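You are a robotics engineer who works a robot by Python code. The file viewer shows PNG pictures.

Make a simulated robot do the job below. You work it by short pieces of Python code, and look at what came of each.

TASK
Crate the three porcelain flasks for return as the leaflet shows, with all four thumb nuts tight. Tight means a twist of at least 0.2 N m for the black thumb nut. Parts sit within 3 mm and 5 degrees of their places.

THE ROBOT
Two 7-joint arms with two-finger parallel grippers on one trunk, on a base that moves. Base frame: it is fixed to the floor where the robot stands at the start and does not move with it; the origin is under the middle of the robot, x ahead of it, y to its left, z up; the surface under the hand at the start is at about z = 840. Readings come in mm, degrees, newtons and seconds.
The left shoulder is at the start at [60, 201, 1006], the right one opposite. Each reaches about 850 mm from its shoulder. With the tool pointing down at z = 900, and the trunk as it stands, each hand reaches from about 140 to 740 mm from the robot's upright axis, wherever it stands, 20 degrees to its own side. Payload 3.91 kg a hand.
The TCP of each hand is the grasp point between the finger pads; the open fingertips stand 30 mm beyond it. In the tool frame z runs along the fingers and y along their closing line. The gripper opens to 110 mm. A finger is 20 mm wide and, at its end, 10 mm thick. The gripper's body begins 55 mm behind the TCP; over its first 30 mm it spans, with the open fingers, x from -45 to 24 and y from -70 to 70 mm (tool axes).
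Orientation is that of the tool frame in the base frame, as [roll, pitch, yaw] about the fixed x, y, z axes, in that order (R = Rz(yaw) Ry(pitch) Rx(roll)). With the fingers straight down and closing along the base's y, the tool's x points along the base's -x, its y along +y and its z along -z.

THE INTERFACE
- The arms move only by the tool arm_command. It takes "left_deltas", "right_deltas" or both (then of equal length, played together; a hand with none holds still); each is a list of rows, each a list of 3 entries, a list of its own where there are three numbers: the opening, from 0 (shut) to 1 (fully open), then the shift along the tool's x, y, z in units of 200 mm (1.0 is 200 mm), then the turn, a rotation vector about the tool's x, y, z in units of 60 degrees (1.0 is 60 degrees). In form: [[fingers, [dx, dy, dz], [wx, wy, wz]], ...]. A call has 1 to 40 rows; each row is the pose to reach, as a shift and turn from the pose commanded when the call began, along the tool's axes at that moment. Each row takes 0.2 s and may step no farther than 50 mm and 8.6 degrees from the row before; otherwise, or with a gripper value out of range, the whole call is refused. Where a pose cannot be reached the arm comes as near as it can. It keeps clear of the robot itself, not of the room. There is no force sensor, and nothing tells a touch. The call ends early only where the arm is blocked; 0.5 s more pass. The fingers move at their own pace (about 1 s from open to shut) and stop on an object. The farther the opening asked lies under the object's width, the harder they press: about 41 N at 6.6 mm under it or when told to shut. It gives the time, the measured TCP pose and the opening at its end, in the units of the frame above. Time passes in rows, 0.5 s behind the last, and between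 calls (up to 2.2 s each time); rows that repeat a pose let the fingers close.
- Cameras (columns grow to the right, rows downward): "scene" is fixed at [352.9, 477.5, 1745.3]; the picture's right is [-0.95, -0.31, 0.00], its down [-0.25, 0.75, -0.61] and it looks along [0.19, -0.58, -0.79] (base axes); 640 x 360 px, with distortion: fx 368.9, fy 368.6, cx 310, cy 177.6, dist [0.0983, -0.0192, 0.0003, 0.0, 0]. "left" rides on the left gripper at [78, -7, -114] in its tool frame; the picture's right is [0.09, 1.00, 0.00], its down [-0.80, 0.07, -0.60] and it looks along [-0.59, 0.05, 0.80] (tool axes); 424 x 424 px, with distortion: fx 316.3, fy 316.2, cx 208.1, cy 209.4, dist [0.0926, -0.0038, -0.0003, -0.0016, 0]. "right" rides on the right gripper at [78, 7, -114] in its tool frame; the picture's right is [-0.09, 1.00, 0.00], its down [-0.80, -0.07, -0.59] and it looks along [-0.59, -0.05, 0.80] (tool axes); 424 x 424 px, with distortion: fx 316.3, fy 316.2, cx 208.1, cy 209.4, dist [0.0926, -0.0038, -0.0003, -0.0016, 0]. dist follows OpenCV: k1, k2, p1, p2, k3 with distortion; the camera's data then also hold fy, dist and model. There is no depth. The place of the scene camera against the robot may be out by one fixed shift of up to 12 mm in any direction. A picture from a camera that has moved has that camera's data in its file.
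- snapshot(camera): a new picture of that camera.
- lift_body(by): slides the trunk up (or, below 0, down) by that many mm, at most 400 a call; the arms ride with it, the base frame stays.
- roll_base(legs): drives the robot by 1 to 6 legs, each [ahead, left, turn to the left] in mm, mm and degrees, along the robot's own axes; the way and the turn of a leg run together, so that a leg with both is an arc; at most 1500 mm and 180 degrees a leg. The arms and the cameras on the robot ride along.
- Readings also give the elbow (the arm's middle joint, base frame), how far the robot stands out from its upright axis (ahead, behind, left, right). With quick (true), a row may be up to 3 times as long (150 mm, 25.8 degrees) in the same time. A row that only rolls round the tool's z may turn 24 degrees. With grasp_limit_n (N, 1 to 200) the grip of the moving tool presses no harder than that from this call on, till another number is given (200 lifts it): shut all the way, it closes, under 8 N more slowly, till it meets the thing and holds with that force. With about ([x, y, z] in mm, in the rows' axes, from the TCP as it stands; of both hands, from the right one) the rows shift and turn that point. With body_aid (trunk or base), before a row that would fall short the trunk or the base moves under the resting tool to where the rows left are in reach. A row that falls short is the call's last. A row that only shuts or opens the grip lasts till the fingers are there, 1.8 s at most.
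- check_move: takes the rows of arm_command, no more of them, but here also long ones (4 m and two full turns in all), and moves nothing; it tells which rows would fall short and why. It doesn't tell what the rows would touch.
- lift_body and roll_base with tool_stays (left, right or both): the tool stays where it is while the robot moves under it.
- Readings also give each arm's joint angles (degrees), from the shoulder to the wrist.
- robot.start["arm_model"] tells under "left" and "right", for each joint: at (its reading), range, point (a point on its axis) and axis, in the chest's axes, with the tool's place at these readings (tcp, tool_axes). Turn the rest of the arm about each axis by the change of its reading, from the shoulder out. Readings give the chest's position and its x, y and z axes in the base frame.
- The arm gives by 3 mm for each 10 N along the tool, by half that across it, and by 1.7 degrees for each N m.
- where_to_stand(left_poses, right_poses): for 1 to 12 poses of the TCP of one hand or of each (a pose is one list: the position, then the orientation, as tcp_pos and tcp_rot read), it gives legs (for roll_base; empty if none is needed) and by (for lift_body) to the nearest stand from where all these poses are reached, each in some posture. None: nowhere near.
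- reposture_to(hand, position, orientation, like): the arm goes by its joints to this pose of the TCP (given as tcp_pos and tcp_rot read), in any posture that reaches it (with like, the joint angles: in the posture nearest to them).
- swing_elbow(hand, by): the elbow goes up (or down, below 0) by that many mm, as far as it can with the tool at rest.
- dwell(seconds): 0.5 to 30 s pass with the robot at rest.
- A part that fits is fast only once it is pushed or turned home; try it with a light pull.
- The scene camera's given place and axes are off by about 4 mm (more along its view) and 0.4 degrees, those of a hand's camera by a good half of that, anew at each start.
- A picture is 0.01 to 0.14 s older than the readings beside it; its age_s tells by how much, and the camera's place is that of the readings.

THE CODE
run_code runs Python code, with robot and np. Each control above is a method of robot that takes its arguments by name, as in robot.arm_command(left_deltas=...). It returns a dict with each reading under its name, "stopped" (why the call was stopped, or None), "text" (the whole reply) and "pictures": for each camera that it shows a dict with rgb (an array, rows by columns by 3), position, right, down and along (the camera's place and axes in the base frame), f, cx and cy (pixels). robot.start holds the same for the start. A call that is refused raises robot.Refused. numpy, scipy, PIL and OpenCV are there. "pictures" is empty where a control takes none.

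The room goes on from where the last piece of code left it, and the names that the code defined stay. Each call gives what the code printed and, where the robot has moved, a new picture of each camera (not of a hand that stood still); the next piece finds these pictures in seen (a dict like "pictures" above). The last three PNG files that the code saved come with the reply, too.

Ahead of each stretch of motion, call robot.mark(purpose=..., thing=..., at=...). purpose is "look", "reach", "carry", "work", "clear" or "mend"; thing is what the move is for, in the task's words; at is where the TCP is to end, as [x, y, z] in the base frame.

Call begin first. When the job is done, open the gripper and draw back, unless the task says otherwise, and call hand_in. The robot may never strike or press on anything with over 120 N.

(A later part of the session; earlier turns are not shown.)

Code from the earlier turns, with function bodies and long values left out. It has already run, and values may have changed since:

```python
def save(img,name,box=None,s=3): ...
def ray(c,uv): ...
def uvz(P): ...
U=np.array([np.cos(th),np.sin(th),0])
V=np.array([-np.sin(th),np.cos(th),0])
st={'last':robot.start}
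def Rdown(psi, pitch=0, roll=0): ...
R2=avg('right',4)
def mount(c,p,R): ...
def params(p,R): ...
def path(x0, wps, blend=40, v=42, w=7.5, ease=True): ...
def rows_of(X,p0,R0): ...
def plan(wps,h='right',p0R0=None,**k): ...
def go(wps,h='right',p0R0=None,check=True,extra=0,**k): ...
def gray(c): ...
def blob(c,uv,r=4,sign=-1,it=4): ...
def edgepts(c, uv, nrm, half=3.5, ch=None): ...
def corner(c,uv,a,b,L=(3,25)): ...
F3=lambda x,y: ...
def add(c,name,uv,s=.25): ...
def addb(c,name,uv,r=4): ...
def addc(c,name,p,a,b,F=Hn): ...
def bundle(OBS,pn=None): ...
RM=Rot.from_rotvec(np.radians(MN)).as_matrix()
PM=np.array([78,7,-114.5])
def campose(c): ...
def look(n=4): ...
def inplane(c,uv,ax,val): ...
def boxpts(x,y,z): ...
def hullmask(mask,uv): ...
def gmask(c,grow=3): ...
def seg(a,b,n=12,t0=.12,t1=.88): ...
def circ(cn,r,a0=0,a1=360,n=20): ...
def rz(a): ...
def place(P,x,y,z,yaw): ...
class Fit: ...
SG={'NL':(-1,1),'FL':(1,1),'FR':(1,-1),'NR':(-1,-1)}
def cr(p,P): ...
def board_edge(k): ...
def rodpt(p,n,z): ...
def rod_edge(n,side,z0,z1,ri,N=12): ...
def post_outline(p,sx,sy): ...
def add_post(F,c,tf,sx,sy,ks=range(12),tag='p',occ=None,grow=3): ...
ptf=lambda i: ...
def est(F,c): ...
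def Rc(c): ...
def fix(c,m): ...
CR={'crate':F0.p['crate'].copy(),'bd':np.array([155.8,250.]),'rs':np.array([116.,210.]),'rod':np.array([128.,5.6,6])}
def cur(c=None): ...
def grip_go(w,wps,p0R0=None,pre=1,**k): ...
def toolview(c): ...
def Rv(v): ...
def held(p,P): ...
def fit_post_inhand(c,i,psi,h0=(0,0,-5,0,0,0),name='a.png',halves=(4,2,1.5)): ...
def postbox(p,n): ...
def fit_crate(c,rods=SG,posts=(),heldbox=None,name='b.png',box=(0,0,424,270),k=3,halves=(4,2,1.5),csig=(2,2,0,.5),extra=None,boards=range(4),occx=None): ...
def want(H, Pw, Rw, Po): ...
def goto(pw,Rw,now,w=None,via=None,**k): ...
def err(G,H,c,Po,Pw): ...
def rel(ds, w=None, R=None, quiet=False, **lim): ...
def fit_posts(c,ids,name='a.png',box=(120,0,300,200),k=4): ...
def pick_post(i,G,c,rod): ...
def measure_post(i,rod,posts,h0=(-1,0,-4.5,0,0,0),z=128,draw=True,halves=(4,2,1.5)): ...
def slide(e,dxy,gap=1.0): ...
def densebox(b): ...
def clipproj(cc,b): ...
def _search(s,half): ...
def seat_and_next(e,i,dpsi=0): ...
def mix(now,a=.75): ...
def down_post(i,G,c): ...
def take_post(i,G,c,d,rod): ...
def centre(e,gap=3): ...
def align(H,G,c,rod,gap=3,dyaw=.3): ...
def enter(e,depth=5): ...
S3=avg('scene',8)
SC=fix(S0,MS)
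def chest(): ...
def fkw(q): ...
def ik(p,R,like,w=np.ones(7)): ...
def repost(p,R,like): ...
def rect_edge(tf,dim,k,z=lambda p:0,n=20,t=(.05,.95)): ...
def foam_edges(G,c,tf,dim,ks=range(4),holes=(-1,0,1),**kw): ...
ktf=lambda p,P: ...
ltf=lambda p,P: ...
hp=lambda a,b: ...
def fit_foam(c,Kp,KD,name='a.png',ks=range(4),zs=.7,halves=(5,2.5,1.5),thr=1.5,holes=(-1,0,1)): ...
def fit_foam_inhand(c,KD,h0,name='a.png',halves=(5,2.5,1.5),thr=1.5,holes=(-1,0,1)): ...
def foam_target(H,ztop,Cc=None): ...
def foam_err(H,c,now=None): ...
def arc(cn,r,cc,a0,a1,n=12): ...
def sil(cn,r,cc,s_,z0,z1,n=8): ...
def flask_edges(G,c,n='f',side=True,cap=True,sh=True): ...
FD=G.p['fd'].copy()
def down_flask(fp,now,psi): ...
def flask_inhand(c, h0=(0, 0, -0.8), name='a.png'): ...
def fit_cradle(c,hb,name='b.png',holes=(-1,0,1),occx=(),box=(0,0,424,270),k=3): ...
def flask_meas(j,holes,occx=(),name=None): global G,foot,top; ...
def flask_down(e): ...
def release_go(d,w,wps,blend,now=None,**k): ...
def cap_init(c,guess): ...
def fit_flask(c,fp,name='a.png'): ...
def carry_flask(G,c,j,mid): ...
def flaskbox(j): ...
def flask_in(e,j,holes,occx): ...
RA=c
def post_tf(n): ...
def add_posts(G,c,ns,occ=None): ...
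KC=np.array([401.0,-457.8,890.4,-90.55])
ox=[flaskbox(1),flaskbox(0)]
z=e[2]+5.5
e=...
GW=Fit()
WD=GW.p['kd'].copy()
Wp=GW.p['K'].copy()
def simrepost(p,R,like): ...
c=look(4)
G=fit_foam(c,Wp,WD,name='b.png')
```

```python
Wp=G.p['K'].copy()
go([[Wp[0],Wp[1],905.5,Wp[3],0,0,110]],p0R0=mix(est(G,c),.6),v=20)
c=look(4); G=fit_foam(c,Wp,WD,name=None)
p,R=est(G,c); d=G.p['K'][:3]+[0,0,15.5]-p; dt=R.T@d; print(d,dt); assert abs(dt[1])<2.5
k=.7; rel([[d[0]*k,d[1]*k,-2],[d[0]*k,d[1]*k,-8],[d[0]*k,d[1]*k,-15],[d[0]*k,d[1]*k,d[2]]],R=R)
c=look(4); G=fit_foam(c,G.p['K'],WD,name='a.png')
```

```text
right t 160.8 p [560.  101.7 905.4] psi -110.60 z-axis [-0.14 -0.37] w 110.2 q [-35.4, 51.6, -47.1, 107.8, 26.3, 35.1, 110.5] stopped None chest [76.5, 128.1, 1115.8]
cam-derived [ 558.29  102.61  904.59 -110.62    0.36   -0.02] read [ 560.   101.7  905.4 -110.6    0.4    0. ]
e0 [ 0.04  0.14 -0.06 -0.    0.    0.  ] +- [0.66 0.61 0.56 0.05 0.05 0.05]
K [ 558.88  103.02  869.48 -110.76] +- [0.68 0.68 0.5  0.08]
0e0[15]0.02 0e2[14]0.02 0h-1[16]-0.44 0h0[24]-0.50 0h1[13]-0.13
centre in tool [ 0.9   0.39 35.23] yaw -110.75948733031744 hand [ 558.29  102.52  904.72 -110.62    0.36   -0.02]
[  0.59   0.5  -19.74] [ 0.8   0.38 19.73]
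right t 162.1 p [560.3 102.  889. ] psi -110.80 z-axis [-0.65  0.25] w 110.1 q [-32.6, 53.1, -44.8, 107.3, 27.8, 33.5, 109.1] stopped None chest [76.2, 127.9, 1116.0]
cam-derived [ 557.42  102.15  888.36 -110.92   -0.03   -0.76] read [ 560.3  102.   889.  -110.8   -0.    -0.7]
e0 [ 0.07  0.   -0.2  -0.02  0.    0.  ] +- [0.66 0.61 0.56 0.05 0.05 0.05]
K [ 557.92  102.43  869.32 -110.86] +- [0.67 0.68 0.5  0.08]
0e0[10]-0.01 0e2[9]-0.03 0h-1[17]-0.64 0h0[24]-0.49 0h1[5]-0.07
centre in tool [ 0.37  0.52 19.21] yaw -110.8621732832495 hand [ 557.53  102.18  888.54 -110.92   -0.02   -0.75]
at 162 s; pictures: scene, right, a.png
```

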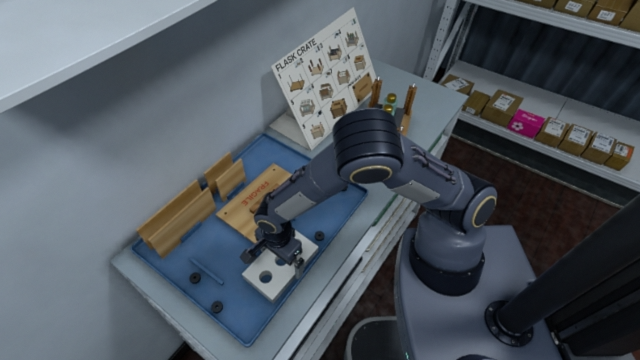

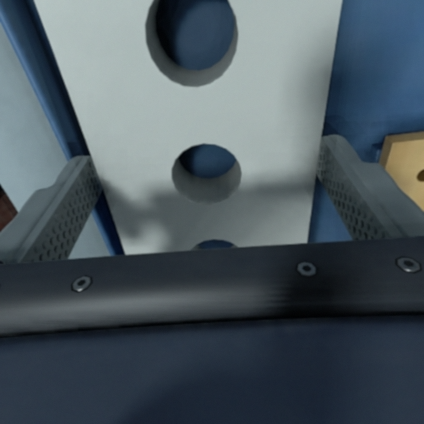

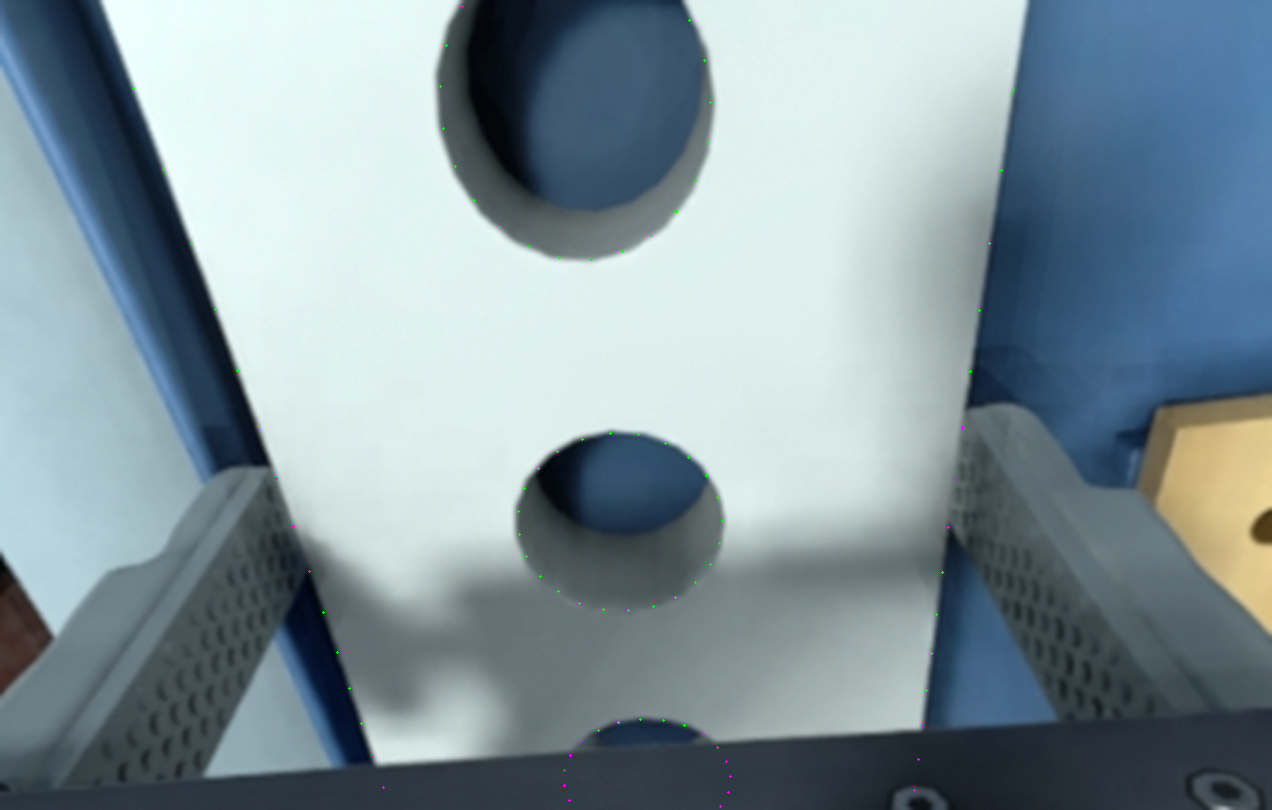

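```python
robot.mark(purpose='carry',thing='white collar',at=[401,-457,988])
R=cur()[1]
rel([[0,0,4.3],[0,0,4.3],[0,0,4.3],[0,0,12],[0,0,30],[0,0,55],[0,0,70]],w=[110,0,0,0,0,0,0],R=R,grasp_limit_n=25)
c=look(4); H=fit_foam_inhand(c,WD,[0,0,19.5,0,0,0],name='a.png')
```

```text
right t 164.4 p [559.6 101.9 955.1] psi -110.80 z-axis [-0.28  0.11] w 103.1 q [-41.5, 46.0, -52.7, 107.4, 22.7, 42.5, 113.5] stopped None chest [76.5, 128.1, 1115.8]
cam-derived [ 557.03  102.37  955.51 -110.93   -0.01   -0.15] read [ 559.6  101.9  955.1 -110.8   -0.    -0.3]
h [-0.37  0.11 20.61 -0.15  0.17 -0.11] +- [0.1  0.08 0.11 0.25 0.12 0.07]
0e0[9]0.04 0e2[8]0.05 0h-1[14]-0.40 0h0[24]-0.54 0h1[6]-0.01
at 164 s; pictures: scene, right, a.png
```

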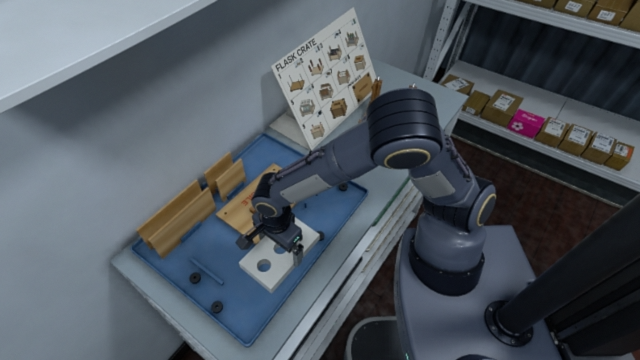

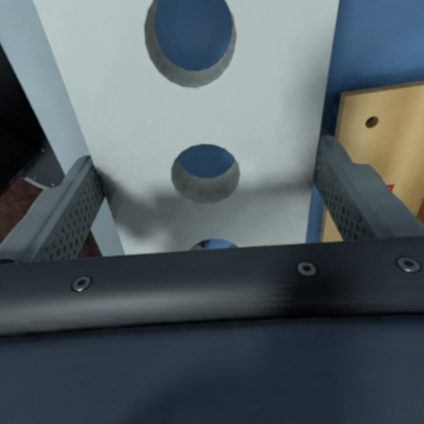

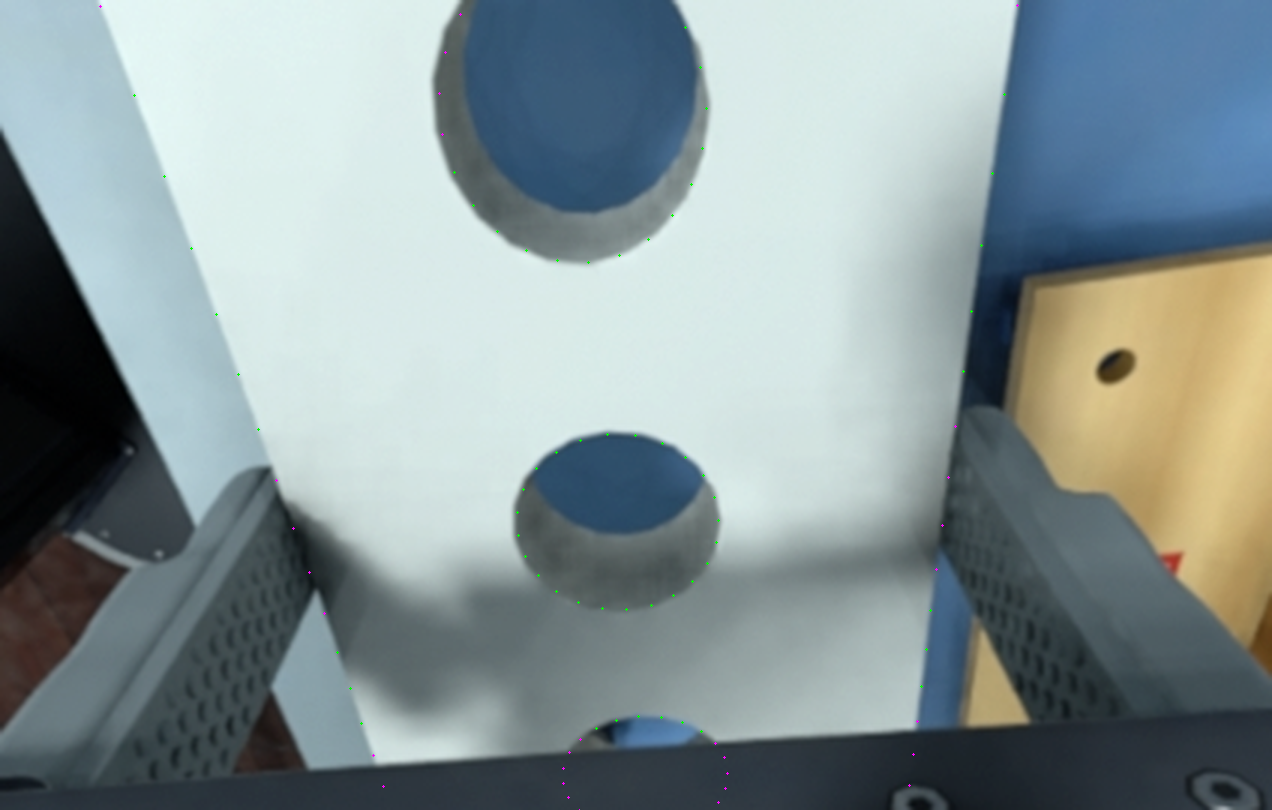

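```python
CR['crate']=np.array([401.1,-456.7,864.8,-0.45])
pw,Rw=foam_target(H,1026,CR['crate']+[-.2,-.7,0,0]); xw=params(pw,Rw); print(xw)
go([[555,70,1070,-108,0,0,0],[406,-435,1075,-91,0,0,0],[*xw,0]],p0R0=cur(),blend=[70,25],v=38)
c=look(6); H=fit_foam_inhand(c,WD,H.p['h'],name=None); e,yw=foam_err(H,c)
save(c['rgb'],'a.png',(120,0,300,220),5)
```

```text
[ 400.85 -456.96 1046.61  -90.56    0.17   -0.15]
right t 169.2 p [ 402.2 -459.8 1046.4] psi -90.40 z-axis [ 0.2 -0.2] w 103.1 q [-53.6, -20.9, -122.6, 84.3, -25.3, 65.4, 44.0] stopped None chest [75.1, 127.6, 1116.8]
cam-derived [ 400.37 -459.32 1045.08  -90.4     0.29    0.11] read [ 402.2 -459.8 1046.4  -90.4    0.2    0.2]
h [-0.46 -0.01 20.73 -0.25  0.25 -0.09] +- [0.08 0.09 0.1  0.25 0.11 0.06]
0e0[9]0.06 0e2[8]0.01 0h-1[12]-0.15 0h0[24]-0.62 0h1[6]-0.04
centre err/top z [   0.03   -3.37 1024.88] yaw err 0.14 tilt [-0.39  0.  ]
at 169 s; pictures: scene, right, a.png
```

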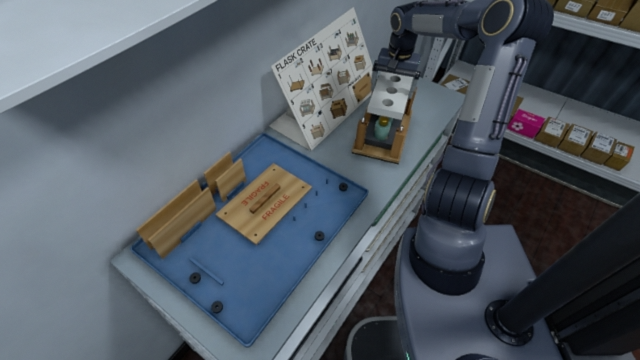

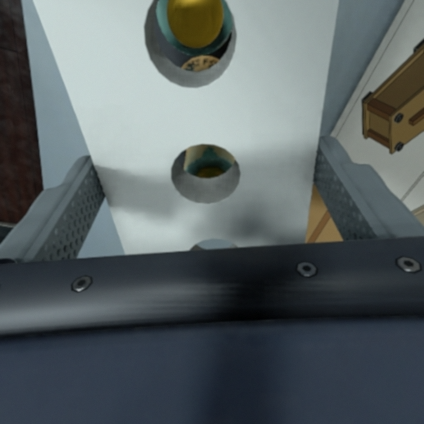

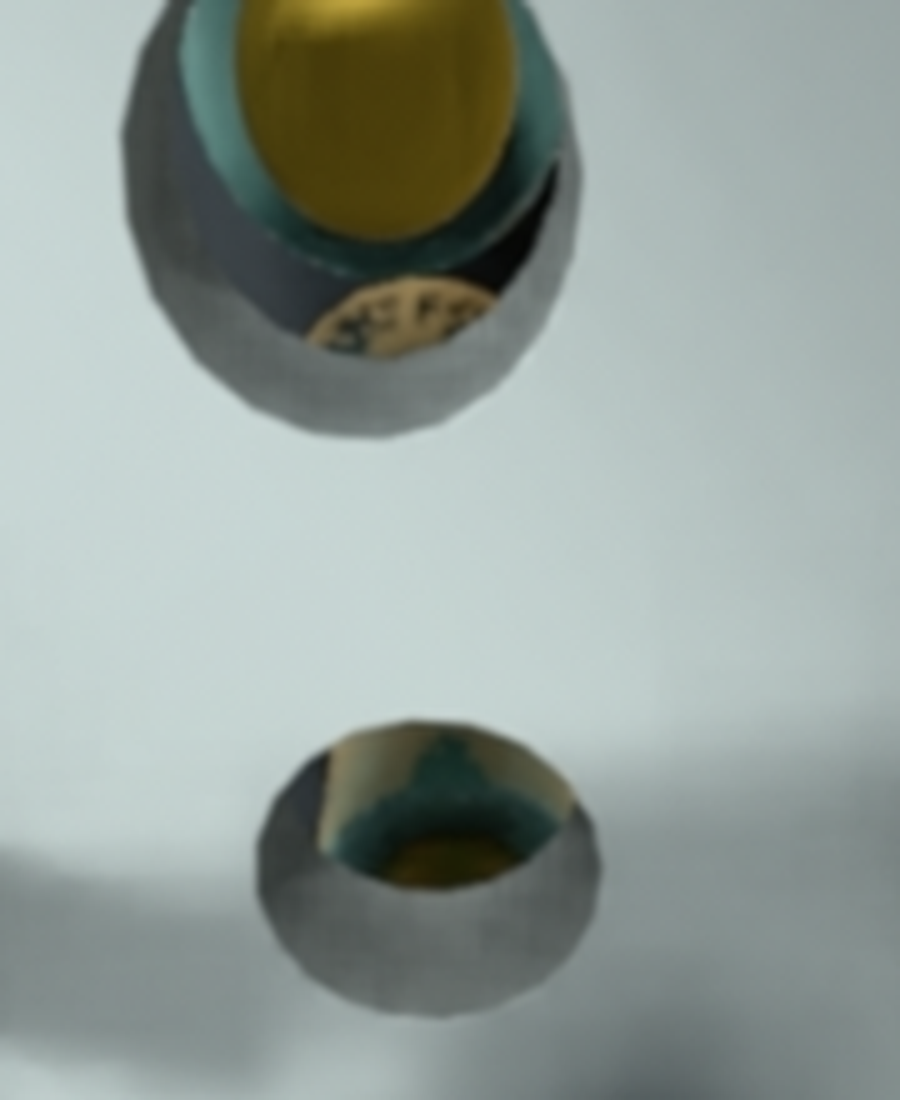

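```python
FW=np.r_[cr(CR,[0,58,0])[:2]+[.37,-2.27],939.8]
def collar_meas(c,name=None):
    G=Fit(); G.view(c); G.par('f',FW,[.3,.3,.3]); G.par('fd',FD,0); G.par('r',[FD[1]],.25)
    G.edge(c,lambda p,cc:arc(p['f']+[0,0,FD[2]],p['r'][0],cc,70,290,30),tag='cap',thr=2)
    G.solve((4,2.5,1.5)); G.report(['e0','r'],True)
    if name: G.draw(c,name,(130,0,270,110),6)
    p,R=est(G,c); hole=p+R@held(H.p,[-58,0,0]); print('hole - cap',hole[:2]-G.p['f'][:2]); e,yw=foam_err(H,c,(p,R)); e[:2]+=FW[:2]-G.p['f'][:2]; return e
e=collar_meas(c); tgt=np.array([-.2,-.7]); d=(tgt-e[:2])*.85; dz=1000.7-e[2]
rel([[d[0]*.6,d[1]*.6,dz*.3],[d[0],d[1],dz*.65],[d[0],d[1],dz*.9],[d[0],d[1],dz]])
c=look(6); e=collar_meas(c,'a.png'); print(e); foam_err(H,c)
```

```text
e0 [ 0.98  0.02 -0.09  0.    0.02  0.01] +- [0.32 0.45 0.62 0.05 0.05 0.05]
r [14.77] +- [0.14]
0cap[27]0.06
hole - cap [-0.02 -0.98]
centre err/top z [   0.31   -3.24 1024.44] yaw err 0.14 tilt [-0.38  0.04]
right t 170.3 p [ 401.4 -453.9 1023.1] psi -90.40 z-axis [ 0.2 -0.2] w 103.1 q [-54.3, -22.4, -123.4, 87.2, -27.2, 61.8, 45.8] stopped None chest [75.1, 127.6, 1116.8]
cam-derived [ 400.96 -453.82 1021.71  -90.48    0.24    0.11] read [ 401.4 -453.9 1023.1  -90.4    0.2    0.2]
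e0 [-0.41  0.15  0.02 -0.   -0.01 -0.  ] +- [0.32 0.43 0.63 0.05 0.05 0.05]
r [14.92] +- [0.12]
0cap[25]-0.06
hole - cap [-1.06  4.49]
centre err/top z [  -0.55    2.24 1001.06] yaw err 0.05 tilt [-0.36 -0.01]
[  -0.63    2.22 1001.06]
centre err/top z [   0.07    2.31 1001.54] yaw err 0.09 tilt [-0.4  -0.03]
at 170 s; pictures: scene, right, a.png
```

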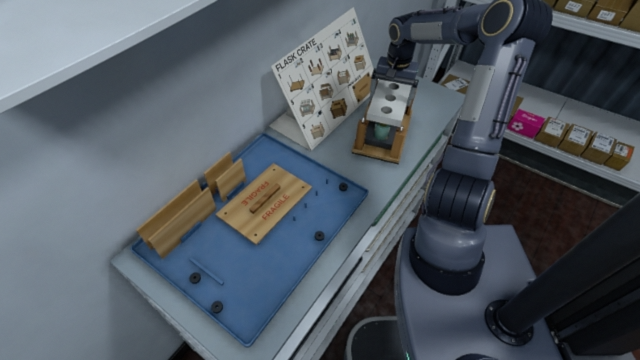

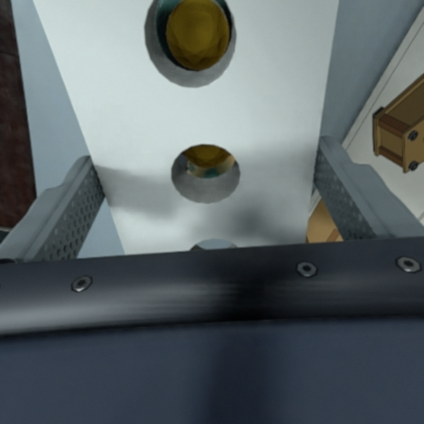

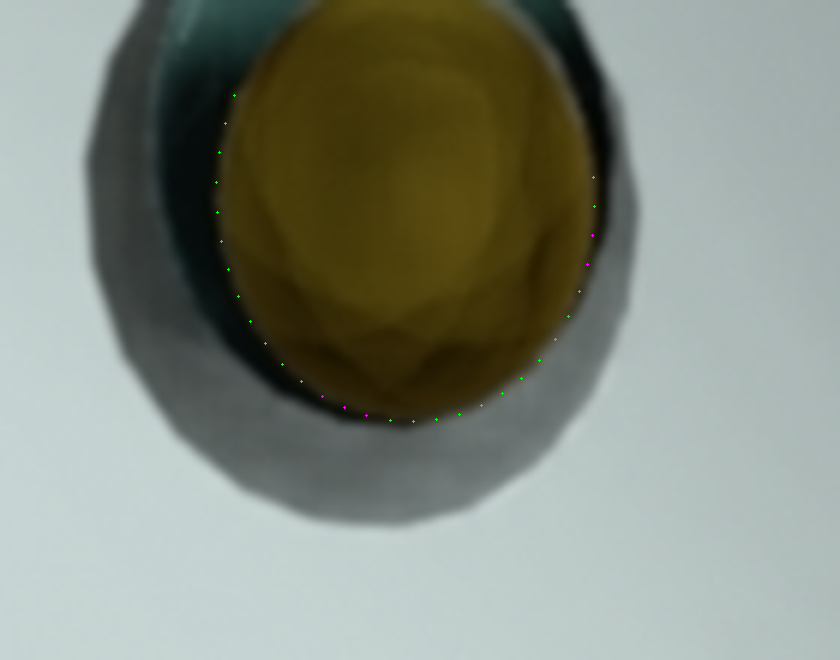

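```python
rel([[.2,-1.6,-.5],[.3,-2.6,-1.3]])
c=look(6); e=collar_meas(c,'a.png'); print(e); foam_err(H,c)
```

```text
right t 171.0 p [ 402.2 -457.9 1022.4] psi -90.40 z-axis [ 0.2 -0.2] w 103.1 q [-54.7, -22.9, -123.5, 86.5, -27.6, 62.1, 45.8] stopped None chest [75.1, 127.5, 1116.8]
cam-derived [ 400.67 -456.11 1021.83  -90.43    0.18    0.18] read [ 402.2 -457.9 1022.4  -90.4    0.2    0.2]
e0 [ 0.47  0.41  0.28 -0.01  0.01  0.  ] +- [0.31 0.43 0.62 0.05 0.05 0.05]
r [15.02] +- [0.11]
0cap[30]-0.02
hole - cap [-0.36  1.67]
centre err/top z [   0.05   -0.5  1001.14] yaw err 0.11 tilt [-0.44 -0.06]
[   0.13   -0.6  1001.14]
centre err/top z [   0.23   -0.66 1001.33] yaw err 0.12 tilt [-0.44 -0.06]
at 171 s; pictures: scene, right, a.png
```

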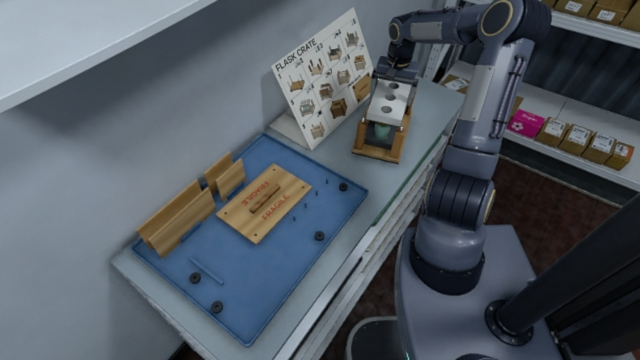

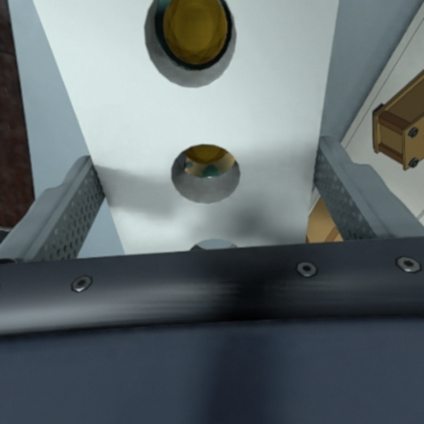

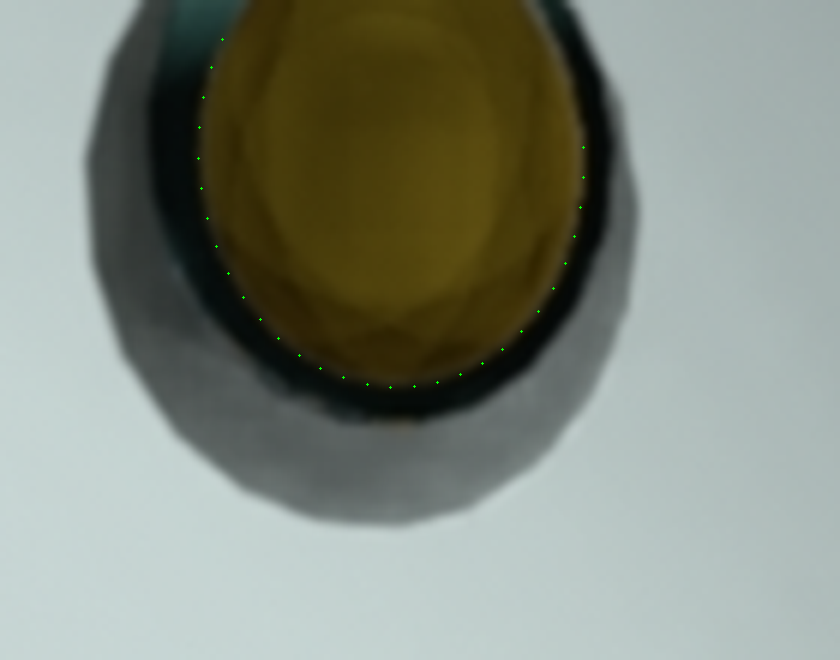

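```python
rel([[0,-.1,-2.5],[-.1,-.2,-5],[-.1,-.3,-7.5],[-.2,-.4,-10],[-.2,-.4,-12],[-.2,-.4,-14],[-.2,-.4,-16.5],[-.2,-.4,-19]])
c=look(6); H2=fit_foam_inhand(c,WD,H.p['h'],name=None); e=collar_meas(c,'a.png'); print(e); foam_err(H2,c)
```

```text
right t 173.1 p [ 401.3 -455.8 1001.8] psi -90.50 z-axis [ 0.2 -0.3] w 103.1 q [-55.8, -24.9, -124.6, 88.0, -29.8, 59.4, 47.3] stopped None chest [75.1, 127.5, 1116.8]
cam-derived [ 398.88 -455.83 1001.22  -90.44    0.39    0.14] read [ 401.3 -455.8 1001.8  -90.5    0.3    0.2]
h [-0.46  0.03 20.61 -0.21  0.05 -0.12] +- [0.09 0.09 0.1  0.25 0.11 0.07]
0e0[9]0.03 0e2[8]0.04 0h-1[15]-0.19 0h0[24]-0.49 0h1[5]0.03
e0 [-0.34 -1.03 -0.55  0.02 -0.   -0.  ] +- [0.31 0.43 0.63 0.05 0.05 0.05]
r [14.97] +- [0.13]
0cap[19]0.06
hole - cap [-2.93  3.98]
centre err/top z [ -2.43   1.49 980.3 ] yaw err 0.09 tilt [-0.39  0.13]
[ -2.47   1.71 980.3 ]
centre err/top z [ -1.17   0.3  980.85] yaw err 0.10 tilt [-0.37  0.31]
at 173 s; pictures: scene, right, a.png
```

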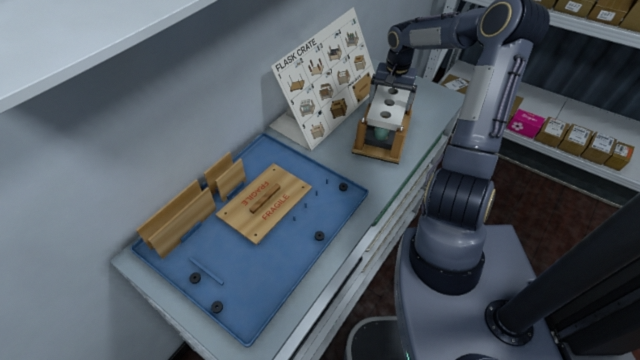

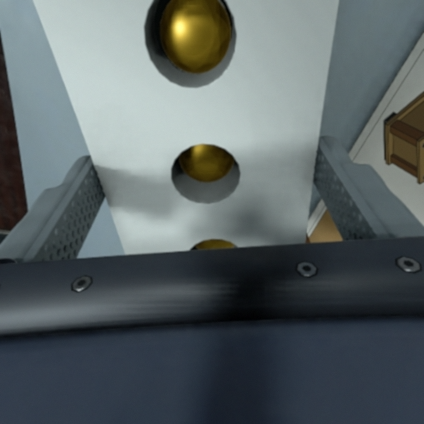

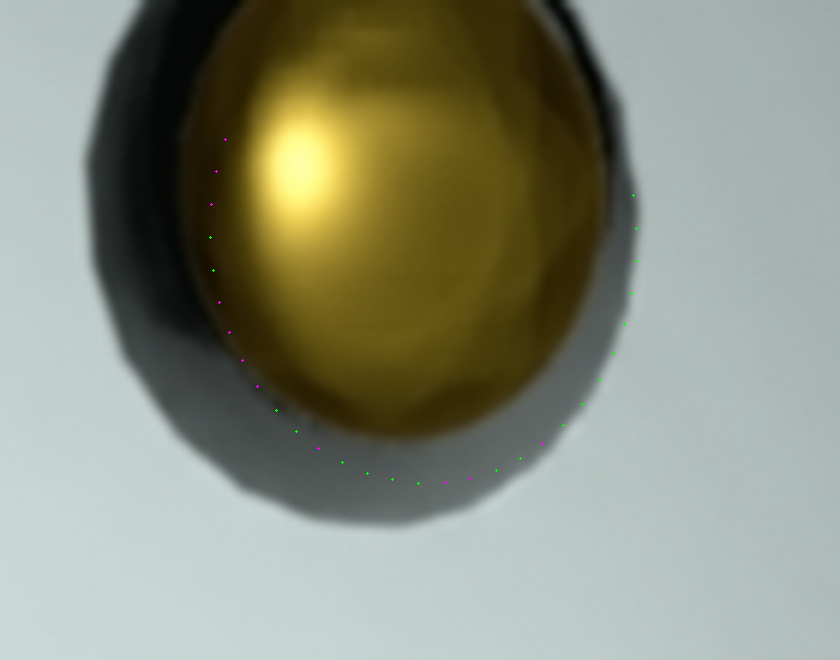

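```python
def collar_meas2(c,H,name=None,init=(0,-1)):
    t={k:c[k] for k in ('f','fy','cx','cy','dist','rgb','w')}; Fm=np.diag([1.,-1,-1]); t['position']=Fm@PM; t['right'],t['down'],t['along']=(Fm@RM).T
    hole=Fm@held(H.p,[-58,0,0]); zc=939.8+FD[2]-cur(c)[0][2]
    G=Fit(); G.view(t,0,0); G.par('f',[hole[0]+init[1],hole[1]-init[0],zc],[2,2,.5])
    G.edge(t,lambda p,cc:arc(p['f'],FD[1],cc,70,290,30),tag='cap',thr=1.5); G.solve((3,2,1.5)); G.report(edges=True)
    if name: G.draw(t,name,(130,0,270,110),5)
    d=cur(c)[1]@(Fm@(hole-G.p['f'])); print('hole - cap',d[:2]); return d
d=collar_meas2(c,H2,'a.png',(.7,-1))
```

```text
f [ 56.78  -0.92 -39.68] +- [0.16 0.13 0.48]
0cap[26]0.13
hole - cap [-1.05  0.89]
at 173 s; pictures: a.png
```

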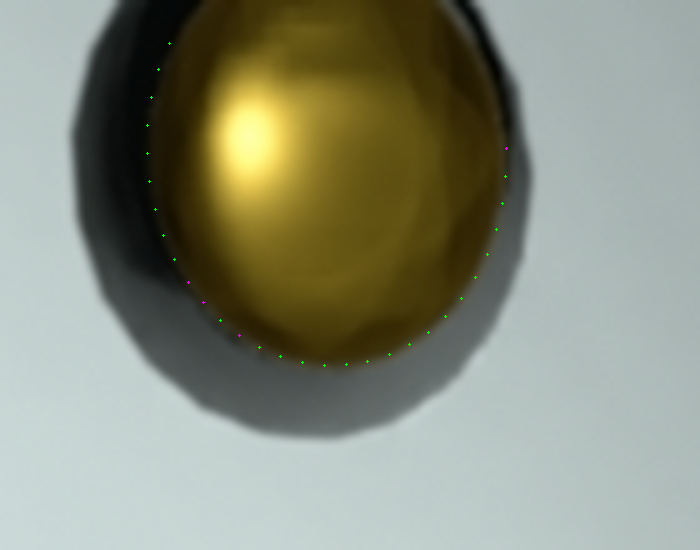

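```python
rel([[.3,0,-3],[.6,0,-6.5],[.6,0,-9.5],[.6,0,-11.5],[.6,0,-12.8]])
c=look(6); H3=fit_foam_inhand(c,WD,H.p['h'],name='b.png'); e,yw=foam_err(H3,c); d=collar_meas2(c,H3,None,(.5,-1))
```

```text
right t 174.3 p [ 402.5 -456.8  990.3] psi -90.50 z-axis [ 0.2 -0.2] w 103.1 q [-56.9, -26.4, -125.4, 88.3, -31.2, 58.2, 48.4] stopped None chest [75.1, 127.5, 1116.8]
cam-derived [ 401.61 -456.12  988.3   -90.54    0.24    0.27] read [ 402.5 -456.8  990.3  -90.5    0.2    0.2]
h [-0.43 -0.03 20.56 -0.4   0.03 -0.12] +- [0.09 0.1  0.11 0.28 0.13 0.08]
0e0[9]0.05 0e2[7]0.04 0h-1[17]-0.41 0h0[24]-0.46 0h1[3]0.08
centre err/top z [  0.91  -0.2  968.55] yaw err 0.05 tilt [-0.64  0.2 ]
f [ 56.72  -0.41 -27.34] +- [0.15 0.12 0.47]
0cap[28]0.10
hole - cap [-0.59  0.89]
at 174 s; pictures: scene, right, b.png
```

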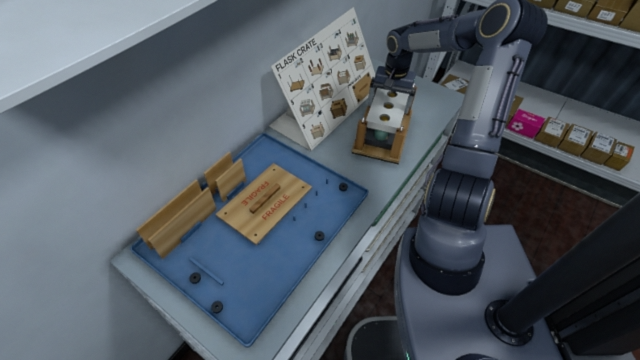

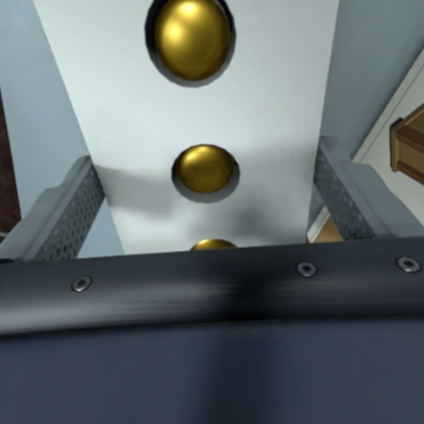

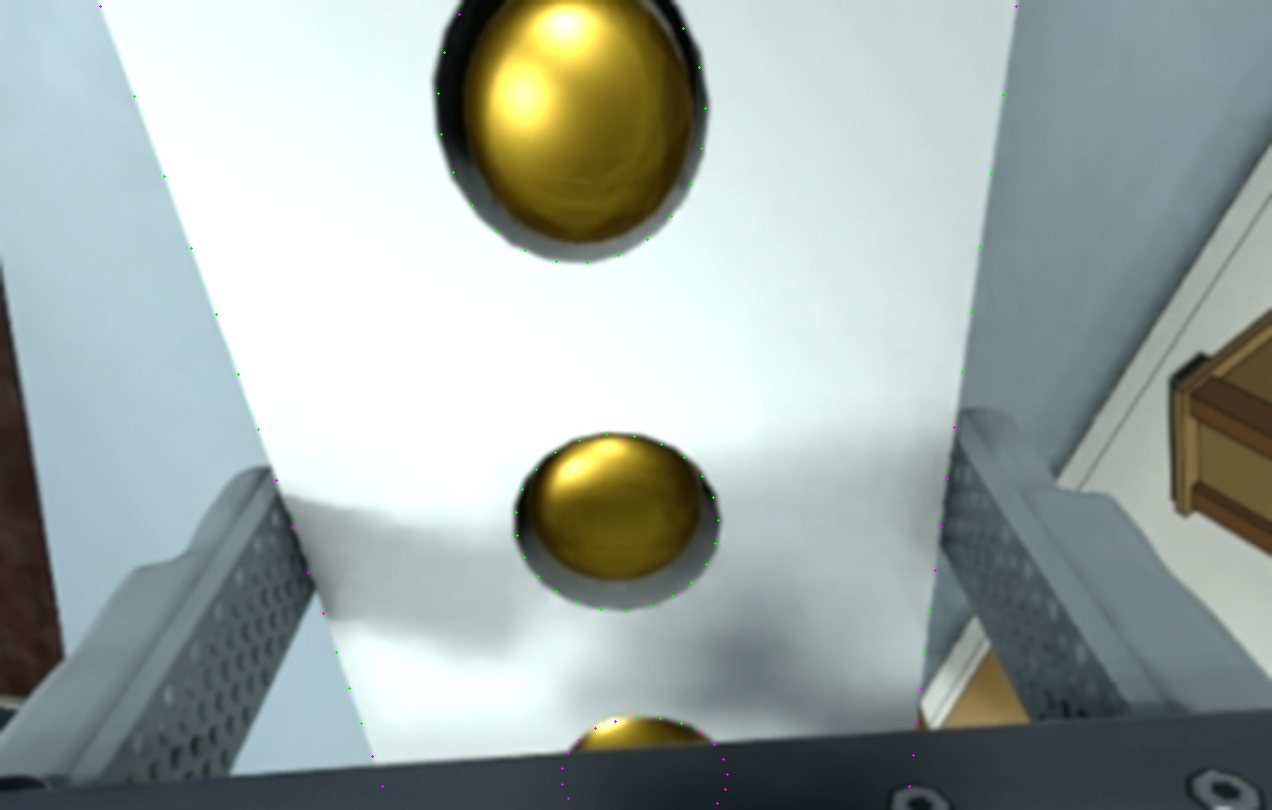

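```python
robot.mark(purpose='clear',thing='white collar',at=[401,-385,1110])
release_go([-.3,0,-.6],110,[[0,0,1025],[401,-385,1110,-90.4,0,0,60]],[10],v=35)
c=look(8); RW=c
WC=np.array([401.3,-457,968.5,-90.4])
def ex(G,_):
    G.par('K',WC,[2,2,1,.5]); G.par('kd',WD,0); foam_edges(G,c,ktf,'kd',occ=lambda p:[postbox(p,n) for n in ()]); add_posts(G,c,('NL','FL'))
G=fit_crate(c,posts=tuple(SG),csig=(1,1,.5,.3),extra=ex,name='a.png',box=(50,0,370,260),k=4,occx=lambda p:[place(boxpts((-90,90),(-52,52),(0,-26)),*WC)]); G.report(['K','qNL','qFL']); print('collar',G.p['K'][:3]-G.p['crate'][:3])
```

```text
right t 176.6 p [ 401.8 -387.1 1111.2] psi -90.50 z-axis [-0.1  0. ] w 74.0 q [-37.3, 1.2, -116.4, 93.3, -3.0, 67.7, 32.8] stopped None chest [75.2, 128.0, 1116.5]
cam-derived [ 400.17 -387.91 1111.88  -90.6    -0.1    -0.16] read [ 401.8 -387.1 1111.2  -90.5   -0.    -0.1]
crate [ 401.53 -457.43  864.86   -0.82] +- [0.57 0.57 0.42 0.14]
e0 [-0.24 -0.41 -0.22 -0.05 -0.02 -0.03] +- [0.56 0.53 0.49 0.05 0.04 0.05]
0b0[4]0.56 0b1[11]0.08 0e0[20]0.05 0e2[20]-0.01 0e3[20]0.08 0h-1[24]-0.13 0h0[24]-0.06 0h1[24]0.03 0NL.0[8]-0.21 0NL.1[3]-0.06 0NL.2[3]-0.26 0NL.3[3]-0.16 0NL.4[3]-0.08 0NL.5[3]-0.27 0NL.6[3]-0.05 0NL.7[3]-0.26 0NL.8[1]-0.63 0NL.9[2]-0.13 0NL.10[3]-0.08 0NL.11[8]-0.17 0rNL[5]0.19 0rNL[3]0.14 0FL.0[8]-0.12 0FL.1[3]-0.14 0FL.2[3]0.20 0FL.3[3]-0.13 0FL.4[3]0.16 0FL.5[3]0.12 0FL.6[1]0.03 0FL.7[3]0.49 0FL.8[1]0.42 0FL.9[2]0.08 0FL.10[3]-0.28 0FL.11[8]-0.28 0rFL[5]-0.26 0rFL[5]0.06
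K [ 401.14 -458.06  968.37  -90.46] +- [0.58 0.57 0.52 0.09]
qNL [-0.43 -0.55  0.2 ] +- [0.24 0.15 0.31]
qFL [-0.35 -0.03  0.08] +- [0.22 0.2  0.34]
collar [ -0.39  -0.64 103.51]
at 177 s; pictures: scene, right, a.png
```

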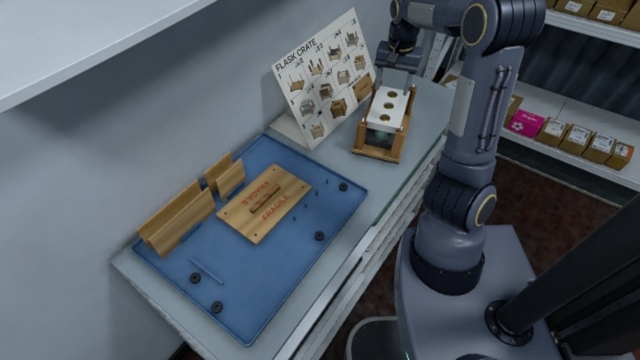

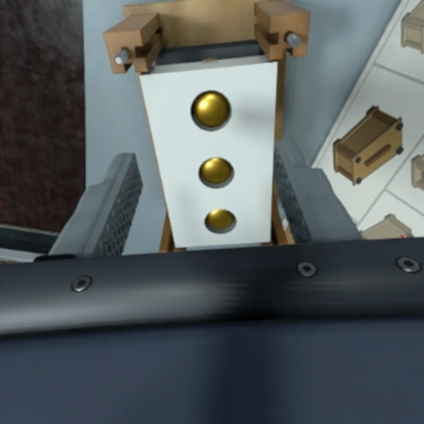

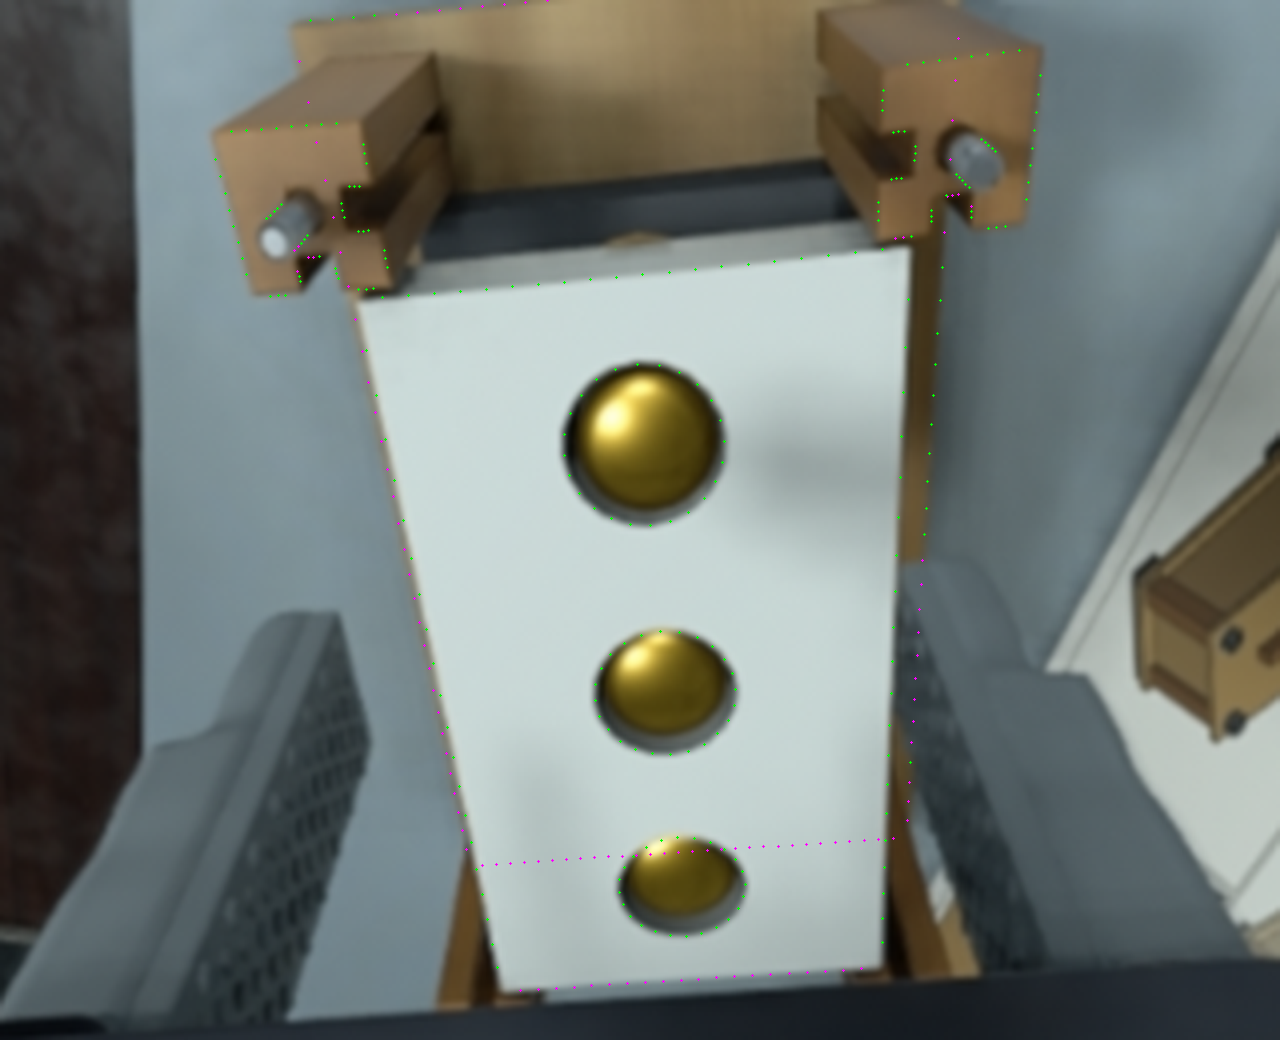

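```python
CR['crate']=np.array([401.2,-457.2,864.8,-0.5]); WREL=np.array([-.1,-.4,103.6,0])
real=st['last']; fake=dict(real); fake['chest position']=[57.5,76.5,1116]; fake['chest axes']=rz(45.6).T.tolist(); st['last']=fake
def W_(u,v,z): return u*U+v*V+np.array([0,0,z])
tests={'far long':(W_(797,357,967),Rdown(-108.7,-20)),'far long up':(W_(797,357,1060),Rdown(-108.7,-20)),'far short':(W_(800,183,967),Rdown(-108.7,-20)),'far short73':(W_(800,183,967),Rdown(71.3,20)),
 'long F hi':([459,-457,1105],Rdown(-90,-20)),'long F lo':([459,-457,1000],Rdown(-90,-20)),'long N hi':([343,-457,1105],Rdown(-90,-20)),'long N lo':([343,-457,1000],Rdown(-90,-20)),
 'short R hi0':([401,-562,1105],Rdown(0,0)),'short R hi180':([401,-562,1105],Rdown(180,0)),'short L hi0':([401,-352,1105],Rdown(0,0)),
 'lid':([401,-457,1040],Rdown(-90,-30)),'lid pick':([673,-66,890],Rdown(-109.6,-30)),'nut FR':([458,-562,1020],Rdown(-90)),'nut NL':([344,-352,1020],Rdown(-90)),'nut4':([751,208,875],Rdown(0)),'nut1':([467,-187,875],Rdown(-90))}
for k,(p,R) in tests.items():
    q,er=ik(np.array(p,float),R,np.array([30,50,-45,60,20,70,30.]),np.array([.1,.1,3,.1,.1,.1,.1])); print(k,q.round(),'%.1f'%er)
st['last']=real
```

```text
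far long [ 24.  58. -45.  42.  45.  71.  97.] 0.0
far long up [ 24.  52. -45.  34.  41.  81. 104.] 0.0
far short [ 35.  47. -45.  58.  46.  70.  76.] 0.0
far short73 [  35.   47.  -45.   58.   46.   70. -104.] 0.0
long F hi [ 94.  32. -45.  54.  38. 105.   7.] 0.0
long F lo [ 92.  40. -45.  63.  41.  92.   2.] 0.0
long N hi [104.  28. -45.  66.  33. 101.  -9.] 0.0
long N lo [101.  36. -45.  74.  38.  88. -13.] 0.0
short R hi0 [105.  36. -45.  47.  40.  90. -90.] 0.0
short R hi180 [105.  36. -45.  47.  40.  90.  90.] 0.0
short L hi0 [ 66.  -6. -45. 101.   3.  65. -67.] 0.0
lid [101.  41. -45.  58.  40. 108.  -4.] 0.0
lid pick [ 33.  40. -45.  99.  67.  55.  40.] 0.0
nut FR [ 98.  43. -45.  49.  42.  82.   5.] 0.0
nut NL [ 80.   3. -45. 112.  18.  50.   1.] 0.0
nut4 [  1.  65. -45.  61.  25.  57.  11.] 0.0
nut1 [ 43.  24. -45. 129.  48.  19.   9.] 0.0
at 177 s; pictures: none, as the robot has not moved
```

```python
robot.mark(purpose='reach',thing='first long wall',at=[826,100,1010])
st['last']=robot.roll_base(legs=[[-43.5,-34.3,25]]); print(st['last']['text'])
simrepost(W_(752,357,1050)-V*10,Rdown(-108.7,-20),[24,52,-45,45,41,78,100])
```

```text
t: 178.8
left_tcp_pos: [49.8, 550.4, 1235.2]
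left_tcp_rot: [-179.7, -0.2, -100.2]
left_gripper_width: 110.1
left_joint angles: [-19.7, -7.3, -20.4, 93.9, -22.4, 92.5, 32.8]
left_elbow: [-164.7, 320.5, 1425.0]
right_tcp_pos: [566.1, -254.6, 1111.6]
right_tcp_rot: [-179.7, -0.1, 114.2]
right_gripper_width: 59.8
right_joint angles: [-37.3, 1.1, -116.3, 93.1, -3.3, 67.9, 33.0]
right_elbow: [324.7, -96.4, 1434.4]
trunk travel left (down, up): [-560.0, 30.0]
robot x, y, heading: [56.7, 74.1, 45.2]
stands out: [383.0, 287.0, 402.0, 644.0]
chest position: [57.3, 77.4, 1116.7]
chest axes: [[0.7044, 0.7098, -0.0005], [-0.7098, 0.7044, 0.0004], [0.0007, 0.0001, 1.0]]
[ -37.3    1.1 -116.3   93.1   -3.3   67.9   33. ] -> [ 14.92  44.07 -45.    55.5   36.89  70.56  98.93] 0.00
   [ 566. -255. 1113.] [-66.  -0.  -0.] uv [618. -60.] elbow [ 324.  -98. 1436.]
   [ 624. -219. 1160.] [-74.   5.   6.] uv [661.  -7.] elbow [ 337.  -58. 1439.]
   [ 680. -164. 1184.] [-81.   6.  11.] uv [697.  62.] elbow [ 360.  -21. 1434.]
   [ 731. -100. 1181.] [-86.   3.  14.] uv [724. 140.] elbow [ 390.    9. 1419.]
   [ 773.  -32. 1152.] [-92.  -3.  13.] uv [743. 217.] elbow [ 426.   30. 1395.]
   [ 804.   32. 1105.] [-98. -11.   9.] uv [752. 288.] elbow [ 464.   41. 1364.]
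   [ 824.   88. 1050.] [-109.  -20.   -0.] uv [752. 347.] elbow [ 501.   40. 1325.]
at 179 s; pictures: scene, right, left
```

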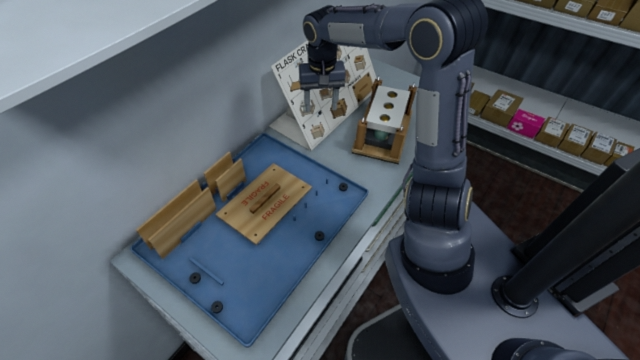

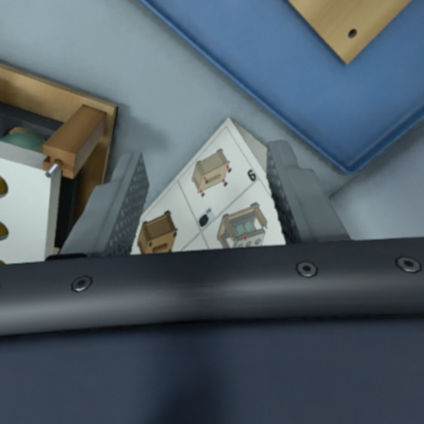

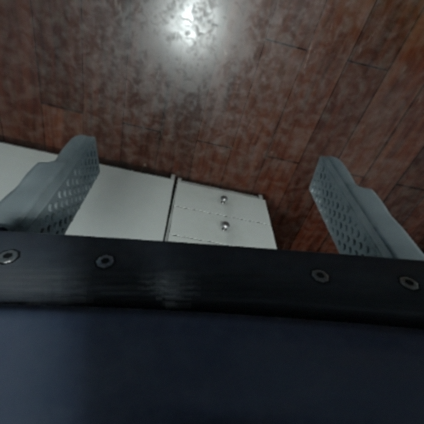

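```python
RB=look(4)
for uv in [(0,0),(30,0),(60,0),(100,0),(0,30),(0,60),(0,100),(0,112),(217,0)]:
    d=ray(SC,[uv])[0]; t=(868-SC['position']@U)/(d@U); print(uv,uvz(SC['position']+d*t))
im=np.clip((S3['rgb'][:170,:280].astype(float)-60)*1.6,0,255).astype(np.uint8); save(im,'a.png',None,3)
qa=np.array(st['last']['right_joint angles'])
for j3 in (-45,-70,-90):
    qb,er=ik(W_(752,347,1030),Rdown(-108.7,-20),np.array([0,50,j3,55,45,75,100.]),np.array([.1,.1,3,.1,.1,.1,.1])); print(qb)
    print([tuple(uvz(fkw(qa+(qb-qa)*t)[2][5])[0].round().astype(int).tolist()) for t in np.linspace(0,1,7)])
```

```text
cam-derived [ 565.33 -254.9  1111.16  -65.87   -0.06   -0.33] read [ 566.1 -254.6 1111.6  -65.8   -0.1   -0.3]
(0, 0) [[ 868.    393.94 1467.82]]
(30, 0) [[ 868.    359.13 1454.89]]
(60, 0) [[ 868.    320.19 1440.36]]
(100, 0) [[ 868.    260.47 1417.91]]
(0, 30) [[ 868.    417.68 1432.94]]
(0, 60) [[ 868.    442.84 1395.55]]
(0, 100) [[ 868.    478.78 1341.38]]
(0, 112) [[ 868.    490.14 1324.08]]
(217, 0) [[ 868.      8.03 1320.36]]
[ 15.32  45.44 -45.01  57.01  38.25  68.33  97.35]
[(618, -60, 1318), (634, -3, 1362), (653, 64, 1381), (676, 133, 1374), (702, 196, 1341), (728, 245, 1289), (752, 277, 1223)]
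[  8.04  54.19 -69.98  57.01  60.34  76.85  89.69]
[(618, -60, 1318), (630, -9, 1367), (647, 54, 1391), (669, 122, 1388), (697, 186, 1357), (726, 240, 1300), (752, 277, 1223)]
[  6.08  63.73 -89.95  57.01  79.38  86.72  86.04]
[(618, -60, 1318), (626, -15, 1372), (640, 45, 1401), (662, 114, 1402), (690, 181, 1371), (723, 238, 1310), (752, 277, 1223)]
at 179 s; pictures: a.png
```

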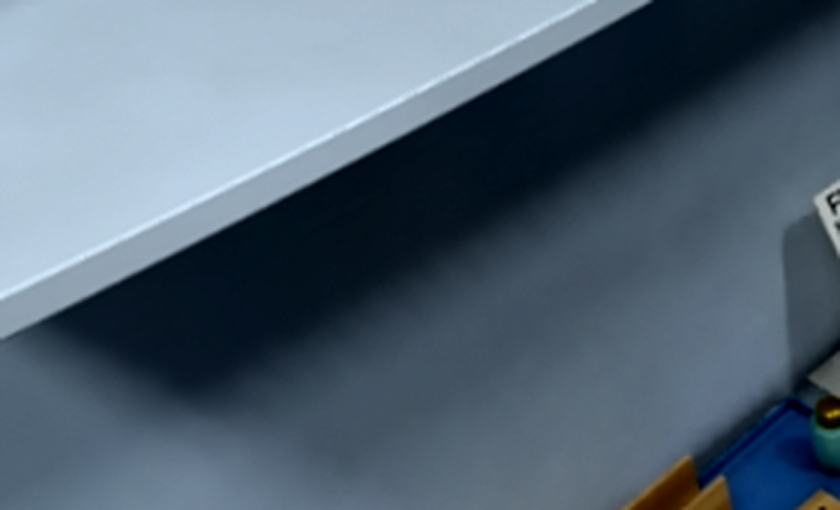

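```python
pre=W_(752,350,1045)
WP=[[*W_(690,120,1075),-88,-8,0,40],[*pre,-108.7,-20,0,36]]
X,rows=plan(WP,p0R0=cur(),blend=100); X2=path(X[-1],[[*W_(752,357,967),-108.7,-20,0,26]])
print(len(rows),robot.check_move(right_deltas=rows_of(np.r_[X,X2],*cur()))['text'])
go(WP,p0R0=cur(),blend=100,extra=1); print(st['last']['right_elbow'])
c=look(8); RL=c; save(c['rgb'],'a.png',(60,0,360,260),4.5)
```

```text
12 every row is in reach
right t 182.4 p [ 822.8   91.1 1043.5] psi -108.30 z-axis [ 6.09 18.43] w 36.2 q [-118.9, -49.5, -118.4, 56.5, -48.4, 73.3, 137.4] stopped None chest [57.9, 76.9, 1116.7]
[530.7, -137.7, 1245.8]
cam-derived [ 820.79   92.32 1042.54 -108.47  -19.79    0.1 ] read [ 822.8   91.1 1043.5 -108.3  -19.8    0. ]
at 182 s; pictures: scene, right, a.png
```

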